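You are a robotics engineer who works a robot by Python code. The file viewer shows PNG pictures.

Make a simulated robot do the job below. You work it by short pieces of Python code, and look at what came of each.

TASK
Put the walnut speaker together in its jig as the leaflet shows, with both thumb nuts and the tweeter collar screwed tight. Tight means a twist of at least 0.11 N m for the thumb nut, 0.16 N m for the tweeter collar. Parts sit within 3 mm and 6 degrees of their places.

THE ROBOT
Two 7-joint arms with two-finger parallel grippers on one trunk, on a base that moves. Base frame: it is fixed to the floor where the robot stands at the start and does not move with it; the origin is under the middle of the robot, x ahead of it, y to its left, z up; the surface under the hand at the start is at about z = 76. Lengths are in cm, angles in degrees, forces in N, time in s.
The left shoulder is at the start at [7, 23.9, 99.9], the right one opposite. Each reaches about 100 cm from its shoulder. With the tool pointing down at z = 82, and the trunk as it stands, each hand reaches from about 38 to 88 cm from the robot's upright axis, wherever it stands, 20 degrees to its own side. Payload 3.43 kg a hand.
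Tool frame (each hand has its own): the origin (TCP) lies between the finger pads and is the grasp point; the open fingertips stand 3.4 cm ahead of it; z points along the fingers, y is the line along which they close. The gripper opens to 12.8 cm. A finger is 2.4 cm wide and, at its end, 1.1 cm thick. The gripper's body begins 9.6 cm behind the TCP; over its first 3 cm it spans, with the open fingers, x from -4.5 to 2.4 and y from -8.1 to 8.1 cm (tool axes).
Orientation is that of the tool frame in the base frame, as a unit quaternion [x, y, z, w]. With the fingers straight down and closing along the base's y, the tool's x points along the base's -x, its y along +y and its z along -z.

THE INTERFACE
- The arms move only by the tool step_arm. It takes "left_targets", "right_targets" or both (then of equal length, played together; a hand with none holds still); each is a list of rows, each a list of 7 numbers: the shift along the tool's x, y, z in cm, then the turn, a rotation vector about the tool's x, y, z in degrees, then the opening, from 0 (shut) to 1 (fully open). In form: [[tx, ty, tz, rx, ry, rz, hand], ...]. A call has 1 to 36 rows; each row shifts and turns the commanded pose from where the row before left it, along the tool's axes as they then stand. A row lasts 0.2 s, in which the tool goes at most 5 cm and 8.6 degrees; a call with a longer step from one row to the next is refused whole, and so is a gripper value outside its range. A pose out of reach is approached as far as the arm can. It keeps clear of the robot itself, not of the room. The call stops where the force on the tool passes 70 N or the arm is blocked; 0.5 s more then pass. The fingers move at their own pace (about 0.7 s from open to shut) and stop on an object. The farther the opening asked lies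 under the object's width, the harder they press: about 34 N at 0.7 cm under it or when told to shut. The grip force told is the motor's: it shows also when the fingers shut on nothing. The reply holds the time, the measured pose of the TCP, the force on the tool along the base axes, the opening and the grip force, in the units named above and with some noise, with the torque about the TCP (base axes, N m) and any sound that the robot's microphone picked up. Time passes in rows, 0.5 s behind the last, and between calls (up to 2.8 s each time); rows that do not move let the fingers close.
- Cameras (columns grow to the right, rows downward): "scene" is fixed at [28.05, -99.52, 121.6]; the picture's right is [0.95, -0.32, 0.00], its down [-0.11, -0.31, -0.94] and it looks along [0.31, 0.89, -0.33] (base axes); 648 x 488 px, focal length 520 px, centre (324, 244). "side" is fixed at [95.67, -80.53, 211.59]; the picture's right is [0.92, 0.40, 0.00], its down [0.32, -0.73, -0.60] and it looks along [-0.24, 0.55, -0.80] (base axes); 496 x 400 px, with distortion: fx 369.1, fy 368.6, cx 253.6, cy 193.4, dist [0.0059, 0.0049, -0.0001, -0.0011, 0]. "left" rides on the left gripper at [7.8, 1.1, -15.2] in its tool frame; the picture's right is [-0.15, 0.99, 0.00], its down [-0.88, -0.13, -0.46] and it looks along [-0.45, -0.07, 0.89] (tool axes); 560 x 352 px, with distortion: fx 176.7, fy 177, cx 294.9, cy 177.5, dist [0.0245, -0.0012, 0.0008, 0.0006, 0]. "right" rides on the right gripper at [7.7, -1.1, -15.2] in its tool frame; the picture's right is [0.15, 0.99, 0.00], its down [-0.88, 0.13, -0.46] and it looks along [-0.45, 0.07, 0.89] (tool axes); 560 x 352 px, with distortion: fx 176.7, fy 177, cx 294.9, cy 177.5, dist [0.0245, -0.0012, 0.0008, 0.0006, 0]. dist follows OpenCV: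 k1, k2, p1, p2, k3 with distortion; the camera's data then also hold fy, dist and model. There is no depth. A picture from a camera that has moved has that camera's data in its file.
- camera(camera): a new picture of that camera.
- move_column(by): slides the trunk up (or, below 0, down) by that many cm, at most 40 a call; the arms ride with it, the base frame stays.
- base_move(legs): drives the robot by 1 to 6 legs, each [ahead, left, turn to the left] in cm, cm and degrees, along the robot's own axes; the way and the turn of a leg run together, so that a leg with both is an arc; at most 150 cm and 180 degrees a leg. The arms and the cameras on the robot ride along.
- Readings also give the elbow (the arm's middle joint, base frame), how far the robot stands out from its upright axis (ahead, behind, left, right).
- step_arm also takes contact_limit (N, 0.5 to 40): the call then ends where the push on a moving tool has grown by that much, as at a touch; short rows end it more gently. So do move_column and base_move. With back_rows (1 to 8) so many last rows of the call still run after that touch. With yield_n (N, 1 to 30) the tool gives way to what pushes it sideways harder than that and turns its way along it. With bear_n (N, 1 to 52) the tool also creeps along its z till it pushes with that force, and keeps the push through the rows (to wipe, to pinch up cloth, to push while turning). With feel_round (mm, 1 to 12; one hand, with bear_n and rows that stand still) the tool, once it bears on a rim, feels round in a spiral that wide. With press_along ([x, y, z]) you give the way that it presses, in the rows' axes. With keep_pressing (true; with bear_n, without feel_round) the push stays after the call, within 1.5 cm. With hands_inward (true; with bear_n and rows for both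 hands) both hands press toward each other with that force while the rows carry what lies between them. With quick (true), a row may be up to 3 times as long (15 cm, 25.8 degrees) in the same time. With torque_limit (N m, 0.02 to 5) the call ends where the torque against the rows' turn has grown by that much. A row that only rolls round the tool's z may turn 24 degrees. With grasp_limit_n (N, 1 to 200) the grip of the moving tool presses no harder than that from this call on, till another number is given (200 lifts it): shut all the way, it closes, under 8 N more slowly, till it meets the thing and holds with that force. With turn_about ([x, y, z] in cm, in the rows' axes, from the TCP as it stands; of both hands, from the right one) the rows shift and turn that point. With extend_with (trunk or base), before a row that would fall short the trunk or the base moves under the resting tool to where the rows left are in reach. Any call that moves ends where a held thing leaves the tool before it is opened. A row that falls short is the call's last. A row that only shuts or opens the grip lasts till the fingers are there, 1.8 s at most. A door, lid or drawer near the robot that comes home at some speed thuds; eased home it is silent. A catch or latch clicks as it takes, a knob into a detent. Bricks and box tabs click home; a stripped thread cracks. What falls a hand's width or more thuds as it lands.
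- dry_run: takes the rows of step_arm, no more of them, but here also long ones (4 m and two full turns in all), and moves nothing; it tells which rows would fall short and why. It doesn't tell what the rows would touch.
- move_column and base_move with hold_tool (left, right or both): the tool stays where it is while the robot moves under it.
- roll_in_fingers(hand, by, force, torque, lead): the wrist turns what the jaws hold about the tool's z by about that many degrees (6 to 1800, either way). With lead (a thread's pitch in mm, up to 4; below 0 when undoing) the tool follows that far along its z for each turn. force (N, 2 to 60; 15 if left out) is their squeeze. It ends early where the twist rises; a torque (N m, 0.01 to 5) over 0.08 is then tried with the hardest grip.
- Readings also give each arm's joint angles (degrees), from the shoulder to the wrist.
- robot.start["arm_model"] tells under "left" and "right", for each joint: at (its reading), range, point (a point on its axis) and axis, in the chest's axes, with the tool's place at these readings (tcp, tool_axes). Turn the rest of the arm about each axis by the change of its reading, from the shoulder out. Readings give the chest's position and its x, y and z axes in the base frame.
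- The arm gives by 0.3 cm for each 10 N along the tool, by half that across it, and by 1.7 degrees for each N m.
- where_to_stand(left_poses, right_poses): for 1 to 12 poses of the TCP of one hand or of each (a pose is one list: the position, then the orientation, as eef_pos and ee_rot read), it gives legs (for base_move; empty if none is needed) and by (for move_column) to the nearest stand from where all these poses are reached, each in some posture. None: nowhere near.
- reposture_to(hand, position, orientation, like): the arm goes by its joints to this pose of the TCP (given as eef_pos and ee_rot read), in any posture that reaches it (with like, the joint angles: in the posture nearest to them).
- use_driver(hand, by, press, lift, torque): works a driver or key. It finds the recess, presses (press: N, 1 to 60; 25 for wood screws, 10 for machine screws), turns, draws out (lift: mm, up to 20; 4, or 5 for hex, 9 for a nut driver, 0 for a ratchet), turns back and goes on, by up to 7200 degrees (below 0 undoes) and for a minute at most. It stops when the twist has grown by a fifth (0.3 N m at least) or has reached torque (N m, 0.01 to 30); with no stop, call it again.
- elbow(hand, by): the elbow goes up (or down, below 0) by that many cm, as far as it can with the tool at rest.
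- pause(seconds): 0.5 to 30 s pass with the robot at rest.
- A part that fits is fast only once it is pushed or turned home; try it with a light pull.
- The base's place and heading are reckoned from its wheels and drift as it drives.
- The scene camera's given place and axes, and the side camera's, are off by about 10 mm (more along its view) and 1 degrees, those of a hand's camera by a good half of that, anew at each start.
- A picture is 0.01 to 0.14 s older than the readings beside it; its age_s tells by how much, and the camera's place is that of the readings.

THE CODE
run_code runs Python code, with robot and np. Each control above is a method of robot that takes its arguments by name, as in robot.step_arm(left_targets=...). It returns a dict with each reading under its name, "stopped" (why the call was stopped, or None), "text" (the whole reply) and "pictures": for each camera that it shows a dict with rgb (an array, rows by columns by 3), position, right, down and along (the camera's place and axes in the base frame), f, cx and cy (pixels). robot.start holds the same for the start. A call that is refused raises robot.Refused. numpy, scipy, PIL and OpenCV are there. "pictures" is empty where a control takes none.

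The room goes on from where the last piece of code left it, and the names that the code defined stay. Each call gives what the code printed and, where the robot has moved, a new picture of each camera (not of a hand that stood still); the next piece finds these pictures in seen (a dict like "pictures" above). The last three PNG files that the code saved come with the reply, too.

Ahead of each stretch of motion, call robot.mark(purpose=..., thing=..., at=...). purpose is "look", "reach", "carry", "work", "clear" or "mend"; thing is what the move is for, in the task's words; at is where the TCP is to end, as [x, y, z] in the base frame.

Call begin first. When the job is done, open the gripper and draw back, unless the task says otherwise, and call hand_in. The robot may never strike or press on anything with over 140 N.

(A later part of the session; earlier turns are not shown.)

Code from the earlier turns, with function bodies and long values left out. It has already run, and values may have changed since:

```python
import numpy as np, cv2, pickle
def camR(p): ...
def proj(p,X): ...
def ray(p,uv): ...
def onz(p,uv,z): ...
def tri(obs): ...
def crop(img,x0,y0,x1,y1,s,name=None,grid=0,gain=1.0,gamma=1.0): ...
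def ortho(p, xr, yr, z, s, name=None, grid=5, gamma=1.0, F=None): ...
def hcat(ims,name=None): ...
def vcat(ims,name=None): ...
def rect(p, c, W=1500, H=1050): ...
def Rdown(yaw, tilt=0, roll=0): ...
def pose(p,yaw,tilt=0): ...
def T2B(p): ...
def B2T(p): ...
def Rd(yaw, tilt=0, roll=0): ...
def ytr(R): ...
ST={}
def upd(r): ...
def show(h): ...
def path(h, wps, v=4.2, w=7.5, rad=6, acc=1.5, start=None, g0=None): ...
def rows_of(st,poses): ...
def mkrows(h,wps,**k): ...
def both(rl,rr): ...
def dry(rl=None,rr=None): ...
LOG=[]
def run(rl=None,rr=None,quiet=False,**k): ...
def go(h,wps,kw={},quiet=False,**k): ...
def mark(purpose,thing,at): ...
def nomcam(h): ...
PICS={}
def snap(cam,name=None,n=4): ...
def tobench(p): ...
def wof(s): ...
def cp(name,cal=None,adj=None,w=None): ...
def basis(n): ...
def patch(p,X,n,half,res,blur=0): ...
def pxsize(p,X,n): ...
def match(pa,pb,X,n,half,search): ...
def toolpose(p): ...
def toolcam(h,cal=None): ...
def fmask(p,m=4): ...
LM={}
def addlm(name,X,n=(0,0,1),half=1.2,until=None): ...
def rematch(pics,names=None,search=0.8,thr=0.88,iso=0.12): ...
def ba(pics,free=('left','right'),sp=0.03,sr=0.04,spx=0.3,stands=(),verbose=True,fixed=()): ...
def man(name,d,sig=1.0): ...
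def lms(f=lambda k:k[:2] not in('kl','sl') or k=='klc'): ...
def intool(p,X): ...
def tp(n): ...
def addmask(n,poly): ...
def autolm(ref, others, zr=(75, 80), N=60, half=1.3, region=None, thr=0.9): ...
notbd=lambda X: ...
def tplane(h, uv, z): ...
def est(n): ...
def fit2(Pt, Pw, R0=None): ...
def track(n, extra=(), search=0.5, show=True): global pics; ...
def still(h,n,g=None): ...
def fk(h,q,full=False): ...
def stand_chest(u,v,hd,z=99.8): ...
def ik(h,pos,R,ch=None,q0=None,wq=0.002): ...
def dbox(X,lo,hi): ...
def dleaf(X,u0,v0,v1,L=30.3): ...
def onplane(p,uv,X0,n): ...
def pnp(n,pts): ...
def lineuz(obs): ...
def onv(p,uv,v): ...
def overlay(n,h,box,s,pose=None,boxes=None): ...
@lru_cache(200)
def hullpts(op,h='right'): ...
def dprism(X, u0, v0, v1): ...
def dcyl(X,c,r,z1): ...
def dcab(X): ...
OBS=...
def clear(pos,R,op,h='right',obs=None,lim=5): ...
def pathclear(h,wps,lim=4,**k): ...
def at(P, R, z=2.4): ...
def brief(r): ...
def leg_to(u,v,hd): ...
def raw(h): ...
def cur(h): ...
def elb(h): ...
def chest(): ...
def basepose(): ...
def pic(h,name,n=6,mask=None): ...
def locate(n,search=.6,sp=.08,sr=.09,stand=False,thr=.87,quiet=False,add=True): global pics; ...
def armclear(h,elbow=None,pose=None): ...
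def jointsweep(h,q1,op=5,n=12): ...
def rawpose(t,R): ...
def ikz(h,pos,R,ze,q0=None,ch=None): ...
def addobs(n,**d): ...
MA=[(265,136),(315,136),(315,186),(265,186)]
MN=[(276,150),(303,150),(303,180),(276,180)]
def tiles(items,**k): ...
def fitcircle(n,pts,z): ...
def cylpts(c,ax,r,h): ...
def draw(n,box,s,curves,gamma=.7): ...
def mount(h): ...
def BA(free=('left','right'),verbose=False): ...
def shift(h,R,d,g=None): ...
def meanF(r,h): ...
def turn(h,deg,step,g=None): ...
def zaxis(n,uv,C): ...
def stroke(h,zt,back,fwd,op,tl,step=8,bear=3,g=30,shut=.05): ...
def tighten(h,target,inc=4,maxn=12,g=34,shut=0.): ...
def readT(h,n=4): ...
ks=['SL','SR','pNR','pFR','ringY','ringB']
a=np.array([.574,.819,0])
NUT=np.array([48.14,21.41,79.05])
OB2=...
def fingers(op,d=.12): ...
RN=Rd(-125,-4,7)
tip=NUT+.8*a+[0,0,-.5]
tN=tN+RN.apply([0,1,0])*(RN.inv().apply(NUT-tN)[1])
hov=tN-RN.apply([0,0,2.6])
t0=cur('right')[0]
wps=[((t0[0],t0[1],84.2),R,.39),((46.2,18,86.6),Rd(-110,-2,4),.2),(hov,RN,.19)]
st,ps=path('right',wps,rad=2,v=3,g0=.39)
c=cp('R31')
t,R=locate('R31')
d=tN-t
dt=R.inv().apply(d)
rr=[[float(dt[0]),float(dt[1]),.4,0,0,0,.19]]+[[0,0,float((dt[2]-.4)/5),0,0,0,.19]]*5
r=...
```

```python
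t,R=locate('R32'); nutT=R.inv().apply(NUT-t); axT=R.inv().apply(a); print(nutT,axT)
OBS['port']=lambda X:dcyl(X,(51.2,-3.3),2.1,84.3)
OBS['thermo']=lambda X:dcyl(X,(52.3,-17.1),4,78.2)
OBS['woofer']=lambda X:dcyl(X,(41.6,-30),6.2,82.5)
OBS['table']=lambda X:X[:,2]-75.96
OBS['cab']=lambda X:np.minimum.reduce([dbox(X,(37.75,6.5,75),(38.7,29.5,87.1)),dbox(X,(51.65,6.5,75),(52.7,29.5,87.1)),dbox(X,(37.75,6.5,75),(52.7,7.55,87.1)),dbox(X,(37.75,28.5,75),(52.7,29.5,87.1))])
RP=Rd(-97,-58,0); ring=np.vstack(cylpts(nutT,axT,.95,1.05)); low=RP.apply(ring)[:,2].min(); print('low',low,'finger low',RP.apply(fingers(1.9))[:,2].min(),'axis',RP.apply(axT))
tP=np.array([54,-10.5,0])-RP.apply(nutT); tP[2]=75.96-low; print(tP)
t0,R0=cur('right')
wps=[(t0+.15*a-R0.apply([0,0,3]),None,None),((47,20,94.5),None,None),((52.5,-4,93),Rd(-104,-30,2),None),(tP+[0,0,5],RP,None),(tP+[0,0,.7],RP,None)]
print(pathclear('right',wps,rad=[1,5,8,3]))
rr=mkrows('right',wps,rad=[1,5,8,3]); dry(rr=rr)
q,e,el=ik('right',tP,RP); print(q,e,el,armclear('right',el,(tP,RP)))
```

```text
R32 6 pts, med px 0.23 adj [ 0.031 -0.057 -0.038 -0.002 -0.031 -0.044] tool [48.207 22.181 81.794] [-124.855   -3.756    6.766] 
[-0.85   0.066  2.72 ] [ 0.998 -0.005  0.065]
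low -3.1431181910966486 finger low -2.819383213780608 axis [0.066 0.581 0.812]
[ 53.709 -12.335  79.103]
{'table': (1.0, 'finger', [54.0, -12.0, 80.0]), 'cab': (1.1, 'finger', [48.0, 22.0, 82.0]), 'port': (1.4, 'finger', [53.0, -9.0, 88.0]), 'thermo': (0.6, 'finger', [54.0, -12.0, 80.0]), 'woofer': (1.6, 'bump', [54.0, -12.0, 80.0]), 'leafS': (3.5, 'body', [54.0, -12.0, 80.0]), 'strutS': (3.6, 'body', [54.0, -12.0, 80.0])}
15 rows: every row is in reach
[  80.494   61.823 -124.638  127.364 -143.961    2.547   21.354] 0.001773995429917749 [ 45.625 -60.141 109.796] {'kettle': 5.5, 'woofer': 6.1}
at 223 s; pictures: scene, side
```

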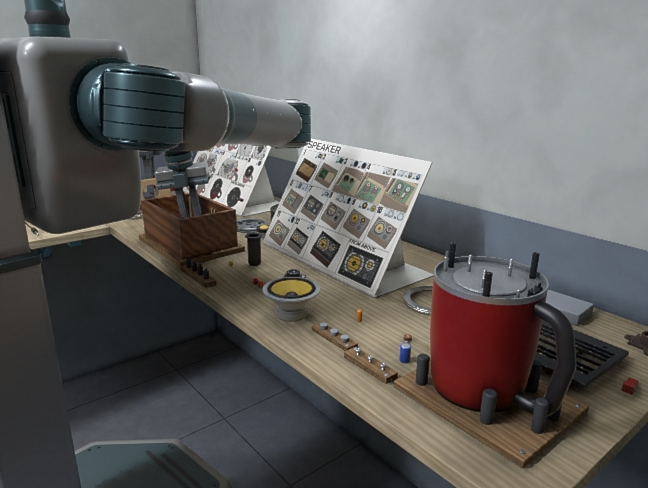

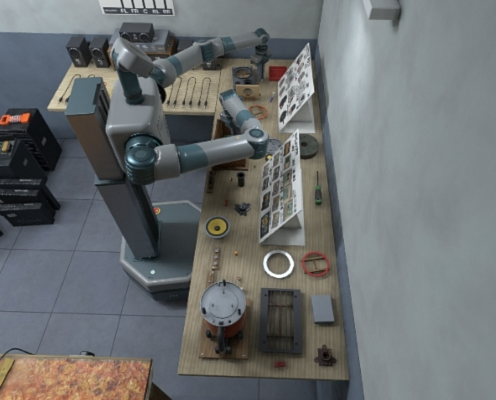

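```python
for yaw,tl,P in [(-97,-53,(54.5,-9)),(-105,-53,(55,-8.5)),(-110,-53,(55.5,-8)),(-115,-53,(56,-7.5)),(-105,-50,(55,-8.5))]:
    RP=Rd(yaw,tl,0); low=RP.apply(ring)[:,2].min(); tP=np.array([P[0],P[1],0])-RP.apply(nutT); tP[2]=75.96-low
    q,e,el=ik('right',tP,RP); print(yaw,tl,round(low-RP.apply(fingers(1.9))[:,2].min(),2),clear(tP,RP,3),q.round(),el.round(),armclear('right',el,(tP,RP)))
```

```text
-97 -53 -0.33 {'table': (0.3, 'finger'), 'leafS': (2.8, 'finger'), 'strutS': (2.6, 'finger'), 'port': (1.6, 'finger'), 'thermo': (1.2, 'finger'), 'woofer': (3.4, 'bump')} [  81.   59. -122.  129. -136.   11.   17.] [ 47. -59. 110.] {'kettle': 6.6}
-105 -53 -0.33 {'table': (0.3, 'finger'), 'leafS': (2.3, 'finger'), 'strutS': (2.2, 'finger'), 'port': (1.2, 'finger'), 'thermo': (1.7, 'finger'), 'woofer': (3.4, 'bump')} [  65.   61. -103.  132. -146.   23.   27.] [ 44. -60. 105.] {'kettle': 1.9, 'woofer': 7.5}
-110 -53 -0.33 {'table': (0.3, 'finger'), 'leafS': (1.8, 'finger'), 'strutS': (1.8, 'finger'), 'port': (1.1, 'finger'), 'thermo': (2.1, 'finger'), 'woofer': (4.0, 'bump')} [  59.   60.  -97.  134. -154.   29.   36.] [ 44. -59. 103.] {'kettle': 0.2, 'woofer': 7.4}
-115 -53 -0.33 {'table': (0.3, 'finger'), 'leafS': (1.4, 'finger'), 'strutS': (1.4, 'finger'), 'port': (1.4, 'finger'), 'thermo': (2.4, 'finger'), 'woofer': (4.9, 'bump')} [  55.   59.  -94.  136. -161.   35.   44.] [ 44. -59. 101.] {'kettle': -0.8, 'woofer': 7.3}
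-105 -50 -0.33 {'table': (0.3, 'finger'), 'leafS': (2.3, 'finger'), 'strutS': (2.2, 'finger'), 'port': (1.1, 'finger'), 'thermo': (1.9, 'finger'), 'woofer': (4.2, 'bump')} [  67.   60. -104.  133. -143.   27.   27.] [ 45. -59. 105.] {'kettle': 2.6}
at 223 s; pictures: none, as the robot has not moved
```

```python
def follow(h,wps,ch=None,q0=None,every=1,**k):
    st,ps=path(h,wps,**k); q=np.array(ST[h+'_joint angles'] if q0 is None else q0,float)
    for i,(p,Q,g) in enumerate(ps):
        q,e,el=ik(h,p,Q,q0=q,ch=ch)
        if i%every==0 or i==len(ps)-1: print(i,p.round(),q.round(),'e%.1f'%e,el.round(),armclear(h,el,(p,Q)))
    return q
RP=Rd(-95,-53,0); low=RP.apply(ring)[:,2].min(); tP=np.array([54.5,-9,0])-RP.apply(nutT); tP[2]=75.96-low
wps=[(t0+.15*a-R0.apply([0,0,3]),None,None),((47,20,94.5),None,None),((53,-5,94),Rd(-100,-30,2),None),(tP+[0,0,6],RP,None),(tP+[0,0,.7],RP,None)]
print(pathclear('right',wps,rad=[1,5,8,3])); follow('right',wps,rad=[1,5,8,3])
```

```text
{'table': (1.0, 'finger', [54.0, -11.0, 80.0]), 'cab': (1.1, 'finger', [48.0, 22.0, 82.0]), 'port': (1.6, 'finger', [54.0, -10.0, 87.0]), 'leafS': (3.1, 'body', [54.0, -11.0, 80.0]), 'strutS': (3.2, 'body', [54.0, -11.0, 80.0]), 'thermo': (1.7, 'finger', [54.0, -11.0, 80.0])}
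0 [48. 22. 83.] [  82.  -13.  -97.   95. -104.   90.   62.] e0.0 [ 57.  -9. 110.] {}
1 [48. 22. 87.] [  86.  -12.  -94.   97. -101.   92.   63.] e0.0 [ 58.  -9. 112.] {}
2 [47. 21. 91.] [ 89. -11. -90. 100. -98.  95.  65.] e0.0 [ 58. -10. 114.] {}
3 [48. 18. 94.] [ 91.  -8. -88. 106. -96.  96.  65.] e0.0 [ 59. -12. 116.] {}
4 [48. 14. 94.] [ 90.  -0. -86. 115. -99.  93.  63.] e0.0 [ 61. -18. 116.] {}
5 [49. 11. 94.] [  89.    8.  -86.  123. -102.   90.   59.] e0.0 [ 62. -24. 115.] {}
6 [50.  7. 94.] [  87.   16.  -85.  130. -105.   87.   54.] e0.0 [ 62. -30. 114.] {}
7 [51.  3. 94.] [  86.   25.  -84.  135. -107.   82.   47.] e0.0 [ 61. -36. 113.] {}
8 [52. -1. 94.] [  83.   35.  -83.  139. -109.   76.   37.] e0.0 [ 58. -44. 111.] {}
9 [53. -5. 93.] [  79.   45.  -83.  141. -110.   67.   25.] e0.0 [ 54. -50. 109.] {}
10 [53. -7. 91.] [  73.   54.  -83.  140. -112.   56.   15.] e0.0 [ 50. -56. 108.] {'kettle': 5.9}
11 [54. -9. 88.] [  67.   60.  -85.  138. -111.   43.    3.] e0.0 [ 46. -59. 106.] {'kettle': 3.5}
12 [ 54. -10.  85.] [  62.   64.  -87.  133. -104.   30.  -12.] e0.0 [ 43. -61. 105.] {'kettle': 2.6}
13 [ 54. -11.  81.] [  59.   63.  -90.  130. -105.   26.  -16.] e0.0 [ 43. -61. 104.] {'kettle': 1.2}
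14 [ 54. -11.  80.] [  58.   62.  -90.  128. -106.   25.  -17.] e0.0 [ 43. -61. 103.] {'kettle': 0.7}
at 223 s; pictures: none, as the robot has not moved
```

```python
OBS['kettle']=lambda X:dcyl(X,(48.7,-67.5),7.7,97.9)
c0,Rc=chest(); ch=(c0+[0,0,12],Rc); st=(t0+[0,0,12],R0)
wps=[((53,-5,94),Rd(-100,-30,2),None),(tP+[0,0,6],RP,None),(tP+[0,0,.7],RP,None)]
print(pathclear('right',wps,rad=[8,3],start=st)); follow('right',wps,ch=ch,rad=[8,3],start=st)
print(ST['trunk travel'] if 'trunk travel' in ST else [k for k in ST])
```

```text
{'cab': (3.1, 'finger', [51.0, 8.0, 94.0]), 'port': (1.6, 'finger', [54.0, -10.0, 86.0]), 'table': (1.0, 'finger', [54.0, -11.0, 80.0]), 'leafS': (3.1, 'body', [54.0, -11.0, 80.0]), 'strutS': (3.2, 'body', [54.0, -11.0, 80.0]), 'thermo': (1.7, 'finger', [54.0, -11.0, 80.0])}
0 [48. 21. 94.] [  82.  -11.  -98.   98. -107.   88.   62.] e0.0 [ 58. -10. 121.] {}
1 [49. 17. 94.] [  82.   -3.  -99.  107. -110.   85.   62.] e0.0 [ 60. -15. 121.] {}
2 [50. 13. 94.] [  82.    4.  -99.  115. -115.   82.   60.] e0.0 [ 61. -21. 120.] {}
3 [50. 10. 94.] [  81.   11. -100.  122. -119.   78.   57.] e0.0 [ 61. -26. 120.] {}
4 [51.  6. 94.] [  81.   19. -101.  128. -122.   74.   52.] e0.0 [ 61. -32. 120.] {}
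5 [52.  2. 94.] [  80.   27. -102.  132. -125.   69.   46.] e0.0 [ 60. -38. 120.] {}
6 [52. -2. 93.] [  79.   36. -103.  135. -128.   61.   38.] e0.0 [ 57. -45. 120.] {}
7 [53. -5. 92.] [  77.   45. -105.  135. -131.   50.   28.] e0.0 [ 54. -51. 119.] {}
8 [54. -7. 90.] [  74.   52. -108.  132. -133.   37.   21.] e0.0 [ 50. -55. 118.] {}
9 [54. -9. 88.] [  72.   55. -112.  127. -133.   23.   13.] e0.0 [ 48. -57. 118.] {}
10 [ 54. -10.  85.] [  72.   56. -120.  121. -133.    7.    8.] e0.0 [ 48. -57. 118.] {}
11 [ 54. -11.  81.] [  68.   54. -119.  116. -135.    4.    7.] e0.0 [ 48. -56. 116.] {}
12 [ 54. -11.  80.] [  66.   53. -119.  115. -135.    3.    7.] e0.0 [ 48. -56. 115.] {}
['stopped', 'clock', 'left_eef_pos', 'left_ee_rot', 'left_force', 'left_torque', 'left_opening', 'left_grasp_force', 'left_joint angles', 'left_elbow', 'right_eef_pos', 'right_ee_rot', 'right_force', 'right_torque', 'right_opening', 'right_grasp_force', 'right_joint angles', 'right_elbow', 'trunk travel left (down, up)', 'robot x, y, heading', 'stands out', 'chest position', 'chest axes', 'arm_model', "left joints allow a turn about the tool's z of", 'stopped in row 4 (left hand)', 'stopped in row 5 (left hand)', 'left_mean force', 'right_mean force', 'heard', "right joints allow a turn about the tool's z of", 'stopped in row 12 (right hand)', 'fingers rolled', 'strokes', 'stopped in row 21 (right hand)', 'stopped in row 5 (right hand)']
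at 223 s; pictures: none, as the robot has not moved
```

```python
RP=Rd(-101,-51,0); low=RP.apply(ring)[:,2].min(); tP=np.array([54.8,-9,0])-RP.apply(nutT); tP[2]=75.96-low
mark('mend','fallen thumb nut',tP)
brief(robot.move_column(by=12))
if not ST['stopped'] and ST['right_opening']>1.5:
    wps=[((53.3,-5,94),Rd(-104,-30,2),None),(tP+[0.3,-.3,6],RP,None),(tP+[0,0,.9],RP,None)]
    print(pathclear('right',wps,rad=[8,3]))
    rr=mkrows('right',wps,rad=[8,3]); dry(rr=rr)
    run(rr=rr)
pic('right','R33',6)
crop(PICS['R33'],230,110,350,220,8,'a.png',grid=10,gamma=.8)
```

```text
>> None ['trunk travel left (down, up): [-75.3, 18.7]', 'robot x, y, heading: [9.62, -1.49, 30.1]', 'chest position: [9.83, -0.66, 127.3]']
left p [58.91 76.03 92.12] ytr [-40.45  -0.21  -0.15] open 0.91 gf 30.1 F [-0.3  0.   0.3] T [-0.01  0.03  0.  ] q [62.9, 58.5, -53.7, 45.6, 71.1, -89.1, -65.7] elb [ 29.  58. 118.]
right p [48.18 22.35 93.72] ytr [-124.92   -3.88    6.74] open 1.69 gf 20.5 F [ 0.2 -0.5 -0.5] T [-0.01  0.01 -0.03] q [81.7, -12.7, -98.0, 95.5, -105.6, 88.9, 62.9] elb [ 57.  -9. 121.]
{'cab': (3.1, 'finger', [51.0, 7.0, 94.0]), 'port': (2.0, 'finger', [54.0, -9.0, 87.0]), 'table': (1.2, 'finger', [54.0, -11.0, 80.0]), 'thermo': (2.1, 'finger', [54.0, -11.0, 80.0]), 'leafS': (3.8, 'finger', [54.0, -11.0, 80.0]), 'strutS': (3.9, 'finger', [54.0, -11.0, 80.0])}
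12 rows: every row is in reach
>> None ["right joints allow a turn about the tool's z of: [240.0, -210.0]"]
right p [ 54.64 -10.73  80.37] ytr [-100.47  -51.14    0.39] open 1.69 gf 19.6 F [0.3 0.2 0.7] T [-0.04 -0.03  0.01] q [55.4, 56.3, -104.2, 118.5, -142.3, 13.6, 12.8] elb [ 45. -58. 112.]
at 228 s; pictures: scene, right, left, side, a.png
```

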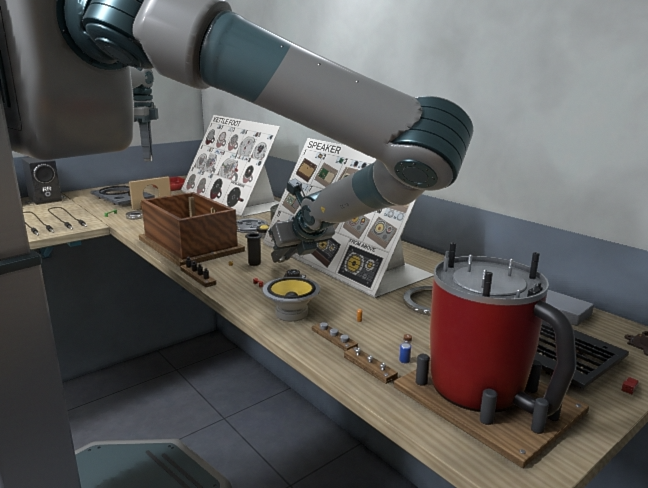

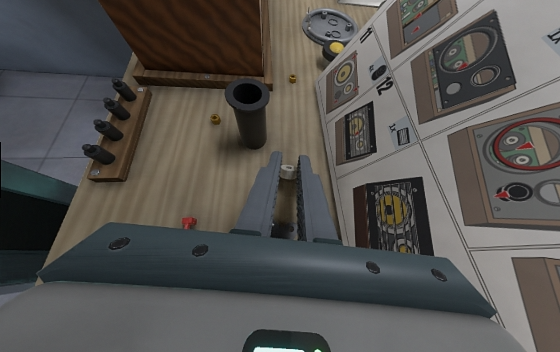

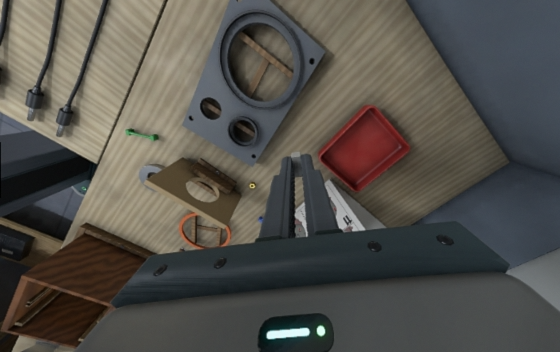

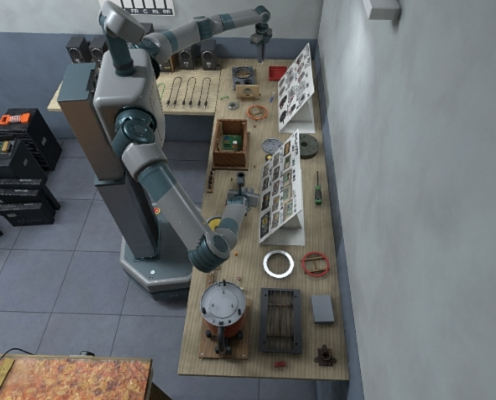

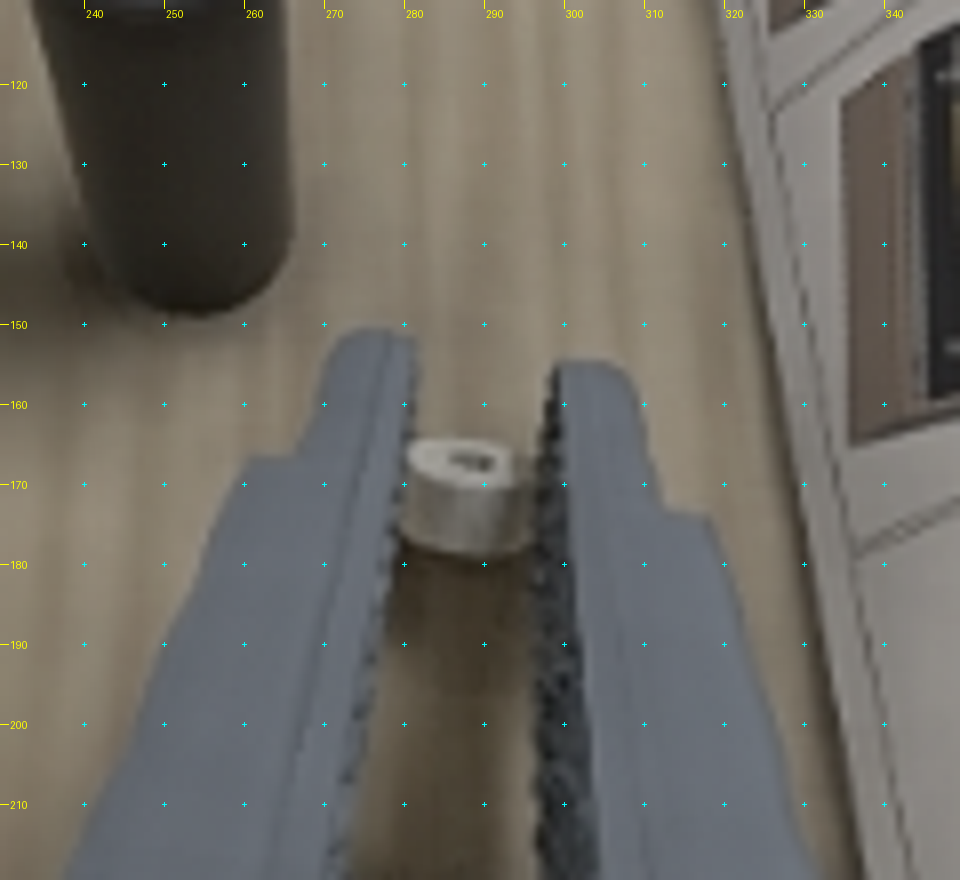

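```python
pic('left','L20',8)
R=cur('right')[1]
r=run(rr=[shift('right',R,[0,0,-.25])]*6,contact_limit=1.5)
r=run(rr=[[0,0,0,0,0,0,.2]]+still('right',2,.2))
pic('right','R34',6)
crop(PICS['R34'],230,110,350,220,8,'a.png',grid=10,gamma=.8)
```

```text
>> stopped in row 6 (right hand): the force on the tool changed by as much as was asked; the commanded pose now lies on the row's line, as far along as the tool got ["right joints allow a turn about the tool's z of: [240.0, -200.0]", "stopped in row 6 (right hand): the force on the tool changed by as much as was asked; the commanded pose now lies on the row's line, as far along as the tool got"]
right p [ 54.6 -10.6  79.3] ytr [-100.48  -50.99    0.37] open 1.69 gf 19.9 F [-0.1 -0.6 -0.6] T [ 0.    0.   -0.02] q [54.4, 55.7, -103.9, 117.1, -142.4, 13.0, 12.2] elb [ 45. -57. 111.]
>> None ["right joints allow a turn about the tool's z of: [240.0, -200.0]"]
right p [ 54.6  -10.66  79.41] ytr [-100.48  -50.99    0.37] open 2.59 gf 0.1 F [ 0.4 -0.4  0. ] T [-0.01  0.02  0.01] q [54.2, 55.7, -103.8, 117.3, -142.4, 13.2, 12.3] elb [ 45. -58. 111.]
at 231 s; pictures: scene, right, side, a.png
```

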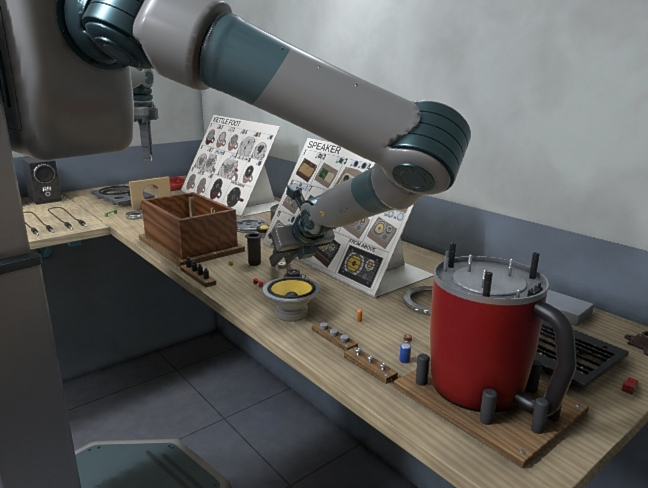

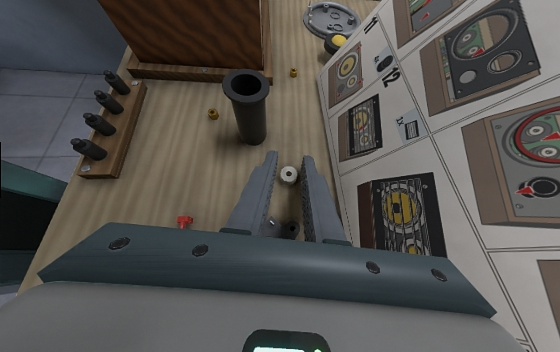

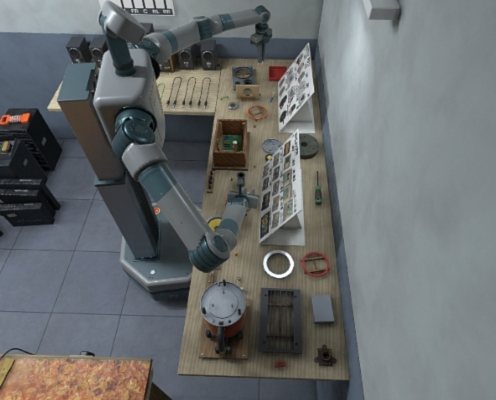

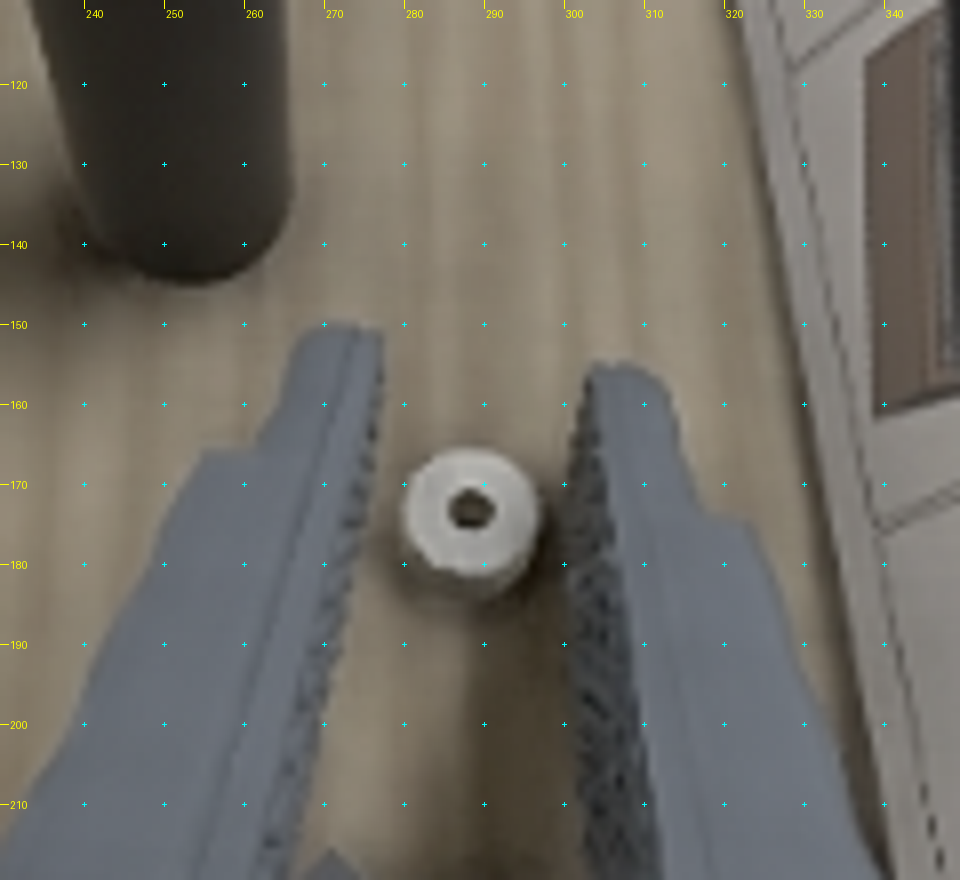

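```python
t,R=locate('R34'); c=cp('R34')
NUTB=onz(c,(288.3,173.1),77.0); print('nut on bench',NUTB,fitcircle('R34',[(280,173),(282,167.6),(288,165.4),(294.3,167.5),(297,173.5),(294.5,179.3),(288.5,181.5),(282.4,179)],77.0))
t30,R30=est('R30'); ct=tplane('right',(288.7,167.2),2.2); CO=t30+R30.apply(ct); print('coil',ct,CO)
R=Rd(-90.3); tg=np.array([CO[0],CO[1],81.15])
mark('mend','large coil',tg)
t0,R0=cur('right')
wps=[(t0+[0,-.5,7],None,.22),((52.5,-5,95),Rd(-95,-25),.3),((tg[0],tg[1],95),R,.42),(tg+[0,0,0],R,.42)]
print(pathclear('right',wps,rad=[3,6,6])); follow('right',wps,rad=[3,6,6],every=3)
rr=mkrows('right',wps,rad=[3,6,6],acc=2); dry(rr=rr)
run(rr=rr)
pic('right','R35',6,MA)
crop(PICS['R35'],230,110,350,220,8,'a.png',grid=10,gamma=.8)
```

```text
R34 21 pts, med px 0.23 adj [ 0.133  0.104 -0.023 -0.032 -0.063 -0.079] tool [ 54.581 -10.69   79.509] [-100.369  -50.863    0.451] 
nut on bench [54.944 -9.185 77.   ] (array([54.966, -9.2  ]), np.float64(0.9646843601274411))
coil [-0.01  -0.006  2.2  ] [45.335 12.196 78.963]
{'table': (1.0, 'finger', [55.0, -11.0, 80.0]), 'leafS': (2.7, 'finger', [55.0, -11.0, 80.0]), 'strutS': (2.8, 'finger', [55.0, -11.0, 80.0]), 'port': (1.7, 'finger', [54.0, -10.0, 86.0]), 'thermo': (1.9, 'finger', [55.0, -11.0, 80.0]), 'cab': (1.9, 'finger', [45.0, 12.0, 87.0])}
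0 [ 55. -11.  81.] [  56.   56. -104.  119. -141.   14.   12.] e0.0 [ 45. -58. 112.] {}
3 [54. -8. 90.] [  73.   53. -105.  132. -129.   38.   17.] e0.0 [ 50. -56. 118.] {}
6 [51. -1. 95.] [  86.   30. -105.  132. -113.   63.   29.] e0.0 [ 60. -40. 124.] {}
9 [46. 10. 94.] [  88.    2. -105.  116.  -99.   76.   33.] e0.0 [ 61. -20. 125.] {}
12 [45. 12. 83.] [  78.   -3. -113.  105. -108.   72.   32.] e0.0 [ 59. -16. 117.] {}
13 [45. 12. 81.] [  77.   -3. -114.  104. -109.   71.   31.] e0.0 [ 59. -16. 117.] {}
15 rows: every row is in reach
>> None ["right joints allow a turn about the tool's z of: [170.0, -210.0]"]
right p [45.34 12.65 81.2 ] ytr [-90.46   0.03  -0.25] open 5.41 gf 0.0 F [-0.5  0.2 -0.1] T [-0.04 -0.01  0.01] q [77.3, -2.7, -113.8, 104.8, -109.2, 71.4, 31.9] elb [ 59. -16. 117.]
at 234 s; pictures: scene, right, side, a.png
```

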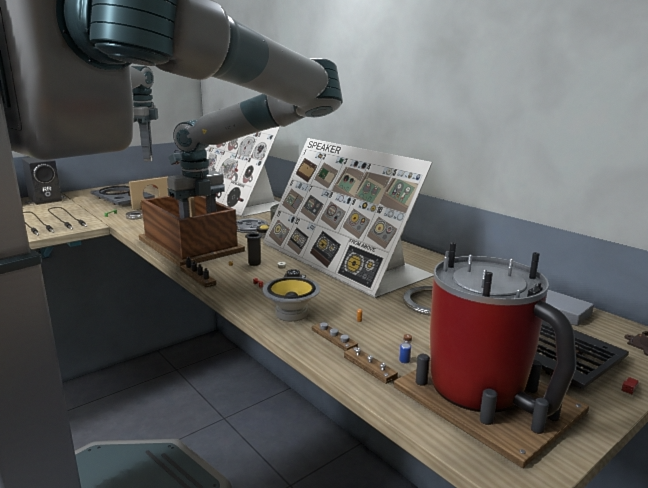

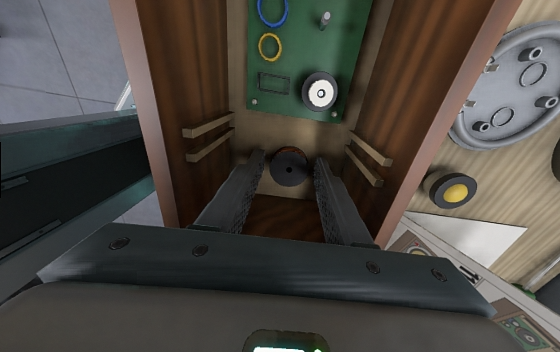

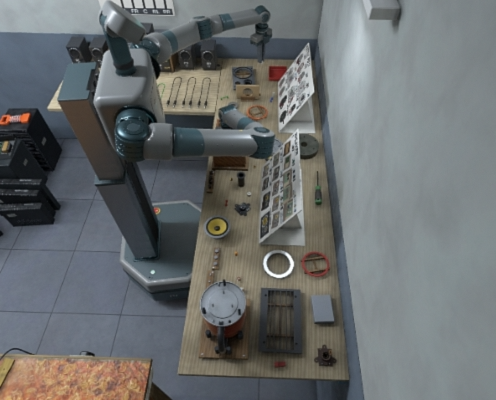

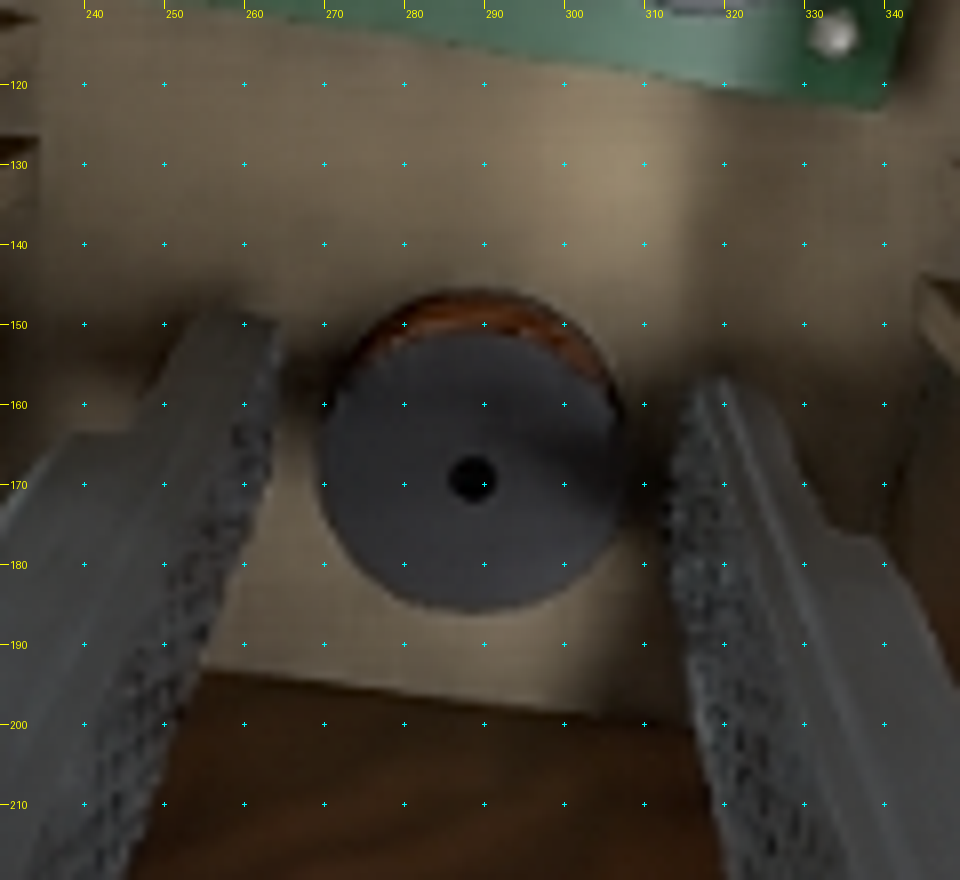

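```python
ct=tplane('right',(288.5,169.2),2.25); print(ct)
addobs('R35',pFR=(333.8,113.6)); 
run(rr=[[float(ct[0]),float(ct[1]),0,0,0,0,.36],[0,0,0,0,0,0,.25]]+still('right',1,.25),grasp_limit_n=20)
SL=LM['SL']['X']; hov=np.array([SL[0],SL[1],85.25])
mark('mend','large coil',(SL[0],SL[1],82.25))
t0,R0=cur('right')
wps=[((t0[0],t0[1]+.5,86.6),R,None),((SL[0],SL[1]-.5,86.6),R,None),(hov,R,None)]
go('right',wps,rad=[2.5,1.5],v=3.5)
run(rr=still('right',1),quiet=True)
pic('right','R36',6,MA); c=cp('R36')
tiles([('R36',proj(c,LM[k]['X'])) for k in ['SR','pFR','ringB','boxFL','boxFLi','boxNL','boxNLi']]+[('R36',np.array([288.5,167.3]))],s=12,r=12,per=4,name='a.png')
```

```text
[-0.263  0.006  2.25 ]
>> None ["right joints allow a turn about the tool's z of: [170.0, -210.0]"]
right p [45.33 12.17 81.29] ytr [-90.46  -0.32   0.06] open 4.16 gf 18.6 F [ 0.2 -0.2 -0.4] T [ 0.01  0.03 -0.04] q [77.4, -2.2, -113.9, 105.6, -109.7, 71.3, 32.3] elb [ 59. -17. 117.]
>> None ["right joints allow a turn about the tool's z of: [160.0, -190.0]"]
right p [46.5 24.5 85.2] ytr [-90.52   0.35   0.1 ] open 4.16 gf 19.4 F [ 0.9 -0.1 -0.7] T [ 0.01  0.03 -0.01] q [78.6, -16.2, -107.7, 85.2, -100.3, 75.2, 23.1] elb [ 56.  -7. 118.]
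at 238 s; pictures: scene, right, side, a.png
```

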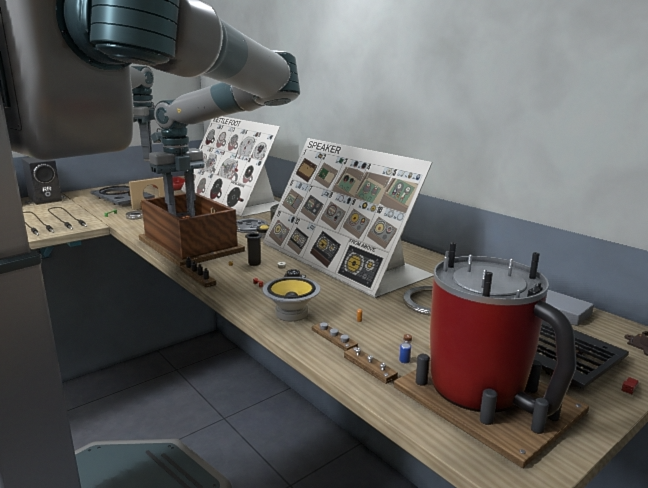

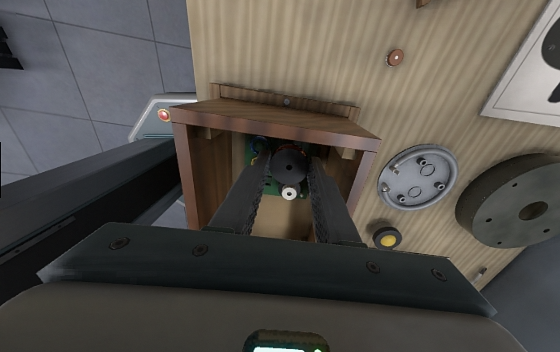

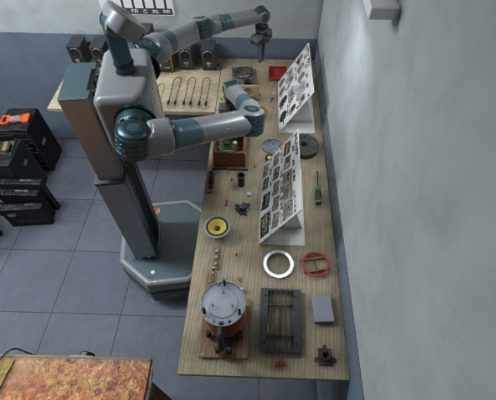

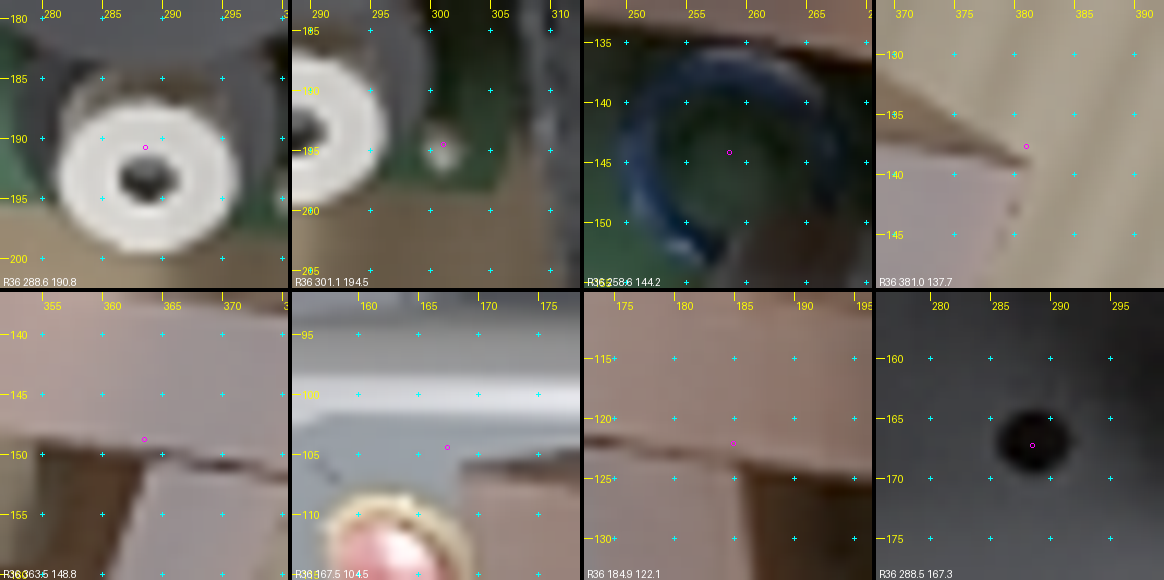

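```python
addobs('R36',pFR=(301.2,195.3),ringB=(258.6,145.0),boxFL=(381.2,139.1),boxFLi=(363.8,150.2),boxNL=(168.2,105.8),boxNLi=(185.5,123.7))
t,R=locate('R36',sp=.12)
ct=tplane('right',(288.6,166.9),2.25); ct[2]=4.3; B=t+R.apply(ct); print(ct,'coil bottom',B,'stud',SL)
d=np.r_[SL[:2]-B[:2],-.1]; print(d)
rr=[shift('right',R,d)]+still('right',1)+[shift('right',R,[0,0,-.25])]*4+[shift('right',R,[0,0,-.45])]*5
r=run(rr=rr,contact_limit=3)
pic('right','R37',6,MA); crop(PICS['R37'],230,110,350,220,8,'a.png',grid=10,gamma=.7)
```

```text
R36 13 pts, med px 0.14 adj [-0.039  0.083 -0.009  0.032 -0.04  -0.027] tool [46.384 24.452 85.227] [-90.466   0.536   0.117] 
[ 0.    -0.019  4.3  ] coil bottom [46.373 24.412 80.927] stud [46.339 24.411 80.439]
[-0.034 -0.002 -0.1  ]
>> stopped in row 6 (right hand): the force on the tool changed by as much as was asked; the commanded pose now lies on the row's line, as far along as the tool got ["right joints allow a turn about the tool's z of: [170.0, -190.0]", "stopped in row 6 (right hand): the force on the tool changed by as much as was asked; the commanded pose now lies on the row's line, as far along as the tool got"]
right p [46.34 24.38 84.63] ytr [-90.52   0.35   0.1 ] open 4.16 gf 19.3 F [1.1 1.1 0. ] T [ 0.   -0.04 -0.01] q [78.1, -16.1, -108.2, 85.0, -100.8, 74.8, 23.1] elb [ 55.  -7. 118.]
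at 239 s; pictures: scene, right, side, a.png
```

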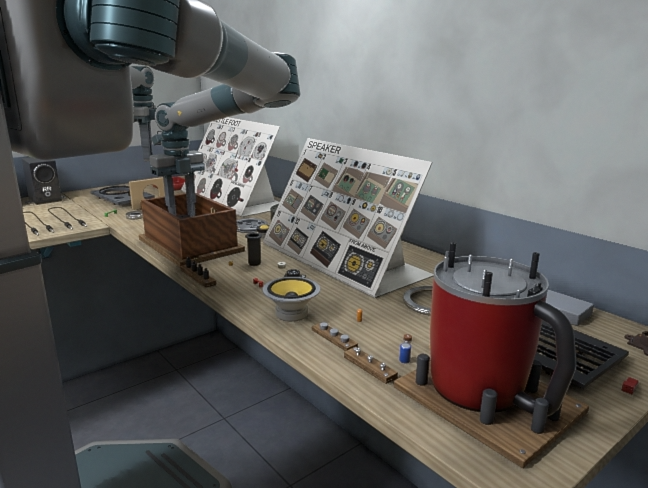

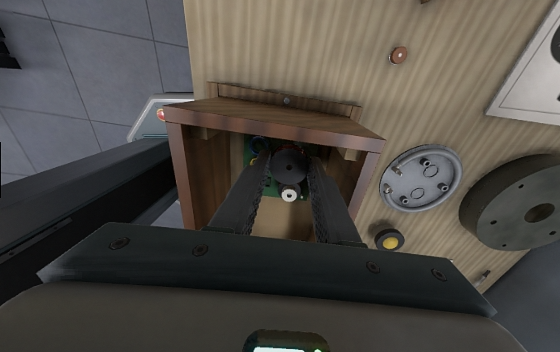

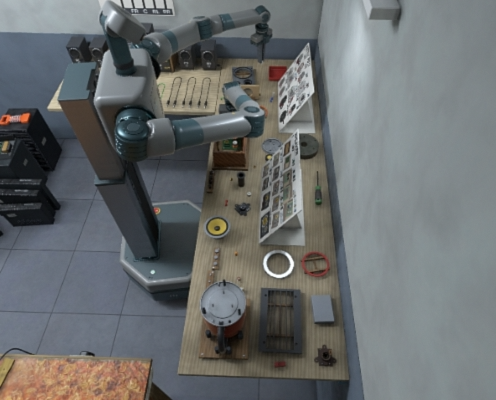

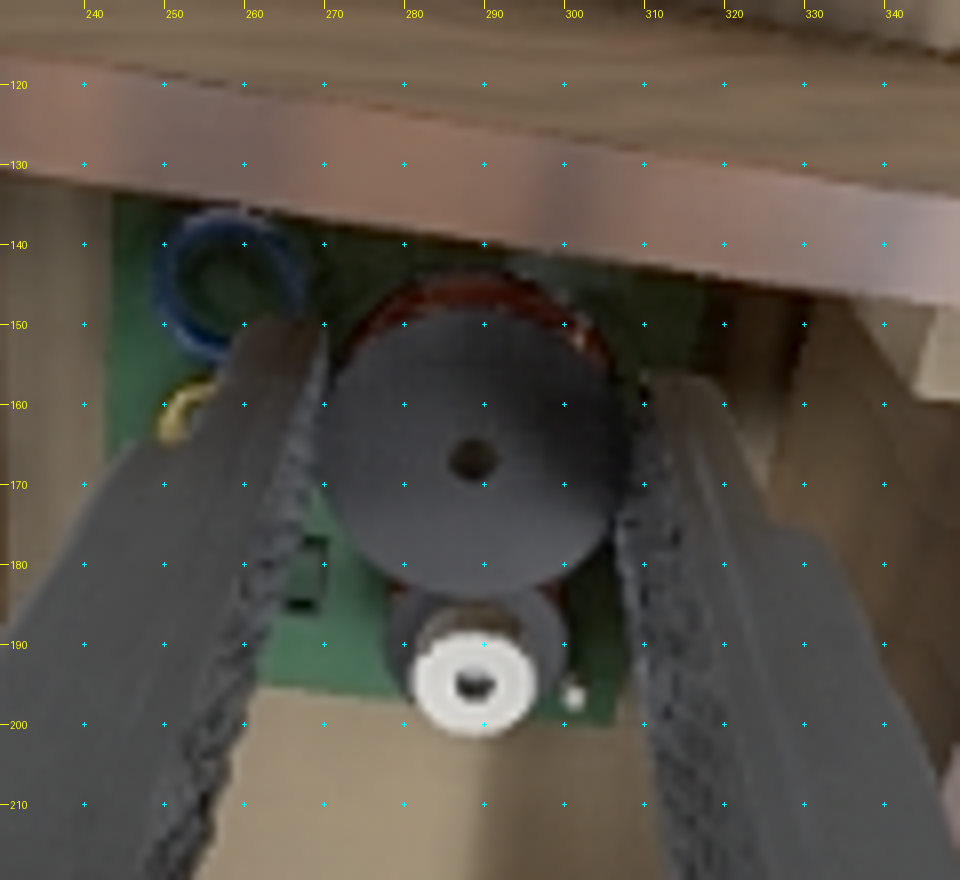

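```python
addobs('R37',pFR=(301.2,196.4))
t,R=locate('R37',sp=.12); B=t+R.apply(ct); print('coil bottom',B,'stud',SL)
print([l for l in LOG if 'feel' in l or 'sank' in l][:2])
```

```text
R37 8 pts, med px 0.15 adj [-0.133  0.078  0.062  0.005  0.048 -0.029] tool [46.393 24.307 84.624] [-90.479   0.504   0.131] 
coil bottom [46.383 24.269 80.324] stud [46.339 24.411 80.439]
[]
at 239 s; pictures: none, as the robot has not moved
```

```python
d=np.r_[SL[:2]-B[:2],.05]
rr=[shift('right',R,d)]+still('right',1)+[shift('right',R,[0,0,-.2])]*3+[shift('right',R,[0,0,-.45])]*5
r=run(rr=rr,contact_limit=3.5)
pic('right','R38',6,MA); crop(PICS['R38'],230,110,350,220,8,'a.png',grid=10,gamma=.7)
```

```text
>> stopped in row 10 (right hand): the force on the tool changed by as much as was asked; the commanded pose now lies on the row's line, as far along as the tool got ["right joints allow a turn about the tool's z of: [170.0, -190.0]", "stopped in row 10 (right hand): the force on the tool changed by as much as was asked; the commanded pose now lies on the row's line, as far along as the tool got"]
right p [46.25 24.5  82.17] ytr [-90.36   0.19   0.13] open 4.16 gf 18.6 F [2.  0.9 0.5] T [ 0.03 -0.04 -0.01] q [75.9, -16.7, -109.8, 82.9, -102.3, 73.3, 22.4] elb [ 55.  -6. 116.]
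at 242 s; pictures: scene, right, side, a.png
```

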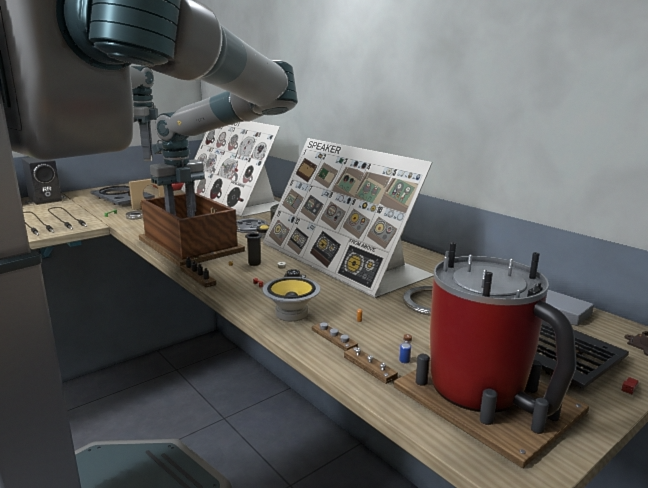

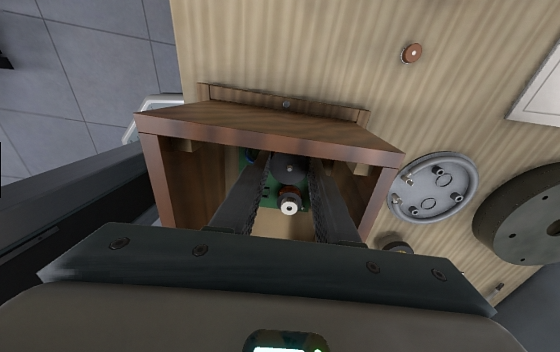

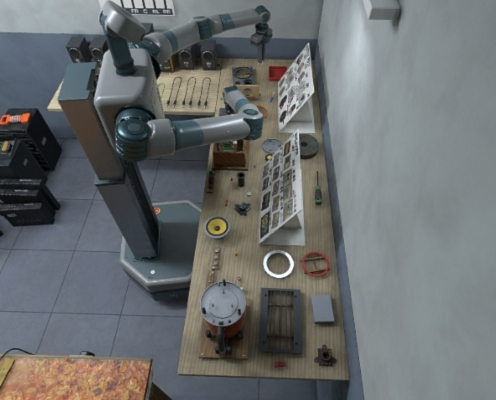

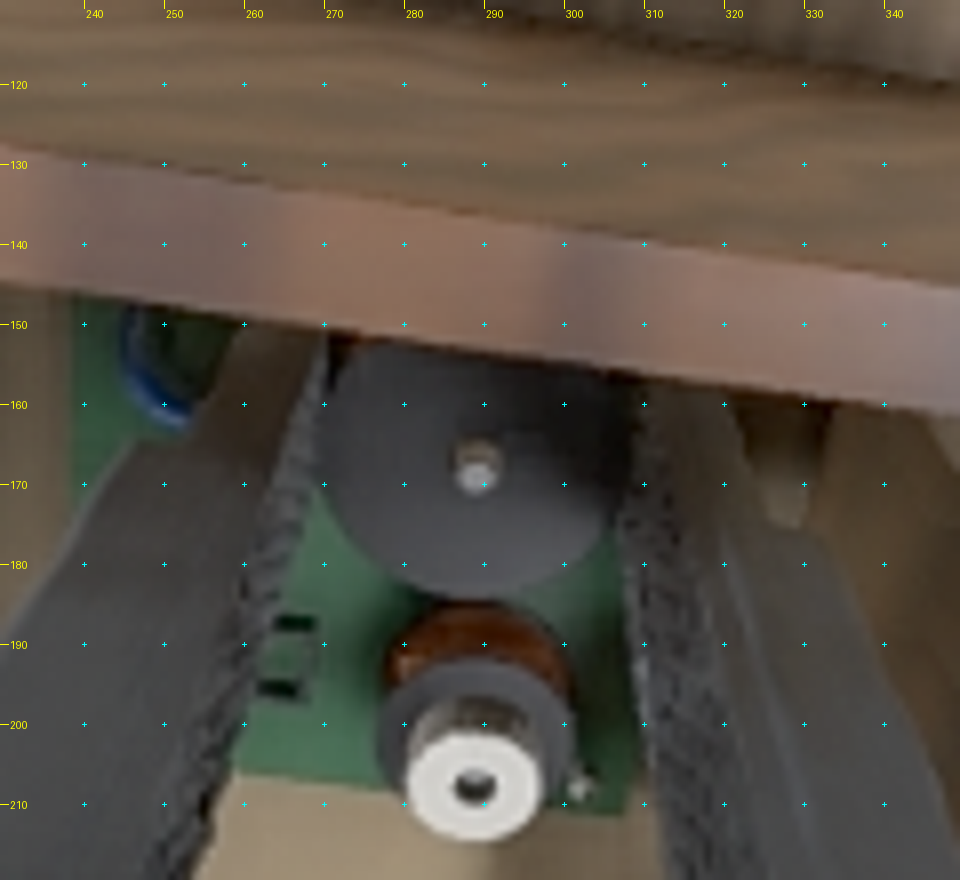

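```python
NUTB=np.array([54.95,-9.19,77.0]); mark('mend','thumb nut',(54.95,-9.19,79.55))
t0,R0=cur('right'); R=Rd(0)
wps=[((t0[0],t0[1]-.3,94.5),Rd(-85),.36),((54.5,-8,94),Rd(-12),.25),((NUTB[0],NUTB[1],81.3),R,.25)]
print(pathclear('right',wps,rad=[6,8],g0=.39)); follow('right',wps,rad=[6,8],every=4)
rr=[[0,0,0,0,0,0,.39]]+mkrows('right',wps,rad=[6,8],g0=.39,acc=2)+still('right',1,.25); dry(rr=rr)
run(rr=rr)
pic('right','R39',6,MN); locate('R39',sp=.12)
crop(PICS['R39'],260,130,320,190,14,'a.png',grid=5,gamma=.8)
```

```text
{'table': (1.9, 'finger', [55.0, -9.0, 81.0]), 'cab': (1.2, 'finger', [46.0, 24.0, 83.0]), 'port': (1.2, 'finger', [55.0, -9.0, 85.0]), 'thermo': (1.4, 'finger', [55.0, -9.0, 81.0])}
0 [46. 24. 84.] [  77.  -17. -109.   84. -101.   74.   22.] e0.0 [ 55.  -6. 117.] {}
4 [48. 19. 94.] [  87.   -8. -102.   99.  -95.   79.    9.] e0.0 [ 59. -12. 125.] {}
8 [51.  6. 94.] [  90.    9. -105.  115.  -97.   76.  -21.] e0.0 [ 62. -25. 126.] {}
12 [54. -5. 93.] [  92.   25. -111.  124. -100.   72.  -57.] e0.0 [ 61. -37. 127.] {}
16 [55. -9. 81.] [  83.   28. -120.  117. -113.   64.  -75.] e0.0 [ 60. -39. 121.] {}
20 rows: every row is in reach
>> None ["right joints allow a turn about the tool's z of: [280.0, -110.0]"]
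right p [55.   -9.16 81.16] ytr [-0.13  0.02  0.11] open 3.23 gf 0.1 F [ 0.5  1.1 -0.7] T [ 0.02 -0.01  0.04] q [82.1, 28.2, -118.7, 117.7, -113.3, 65.3, -75.3] elb [ 59. -39. 120.]
R39 8 pts, med px 0.82 adj [ 0.015 -0.192 -0.137  0.018  0.041  0.065] tool [55.123 -9.371 81.147] [-0.017  0.096  0.056]
at 247 s; pictures: scene, right, side, a.png
```

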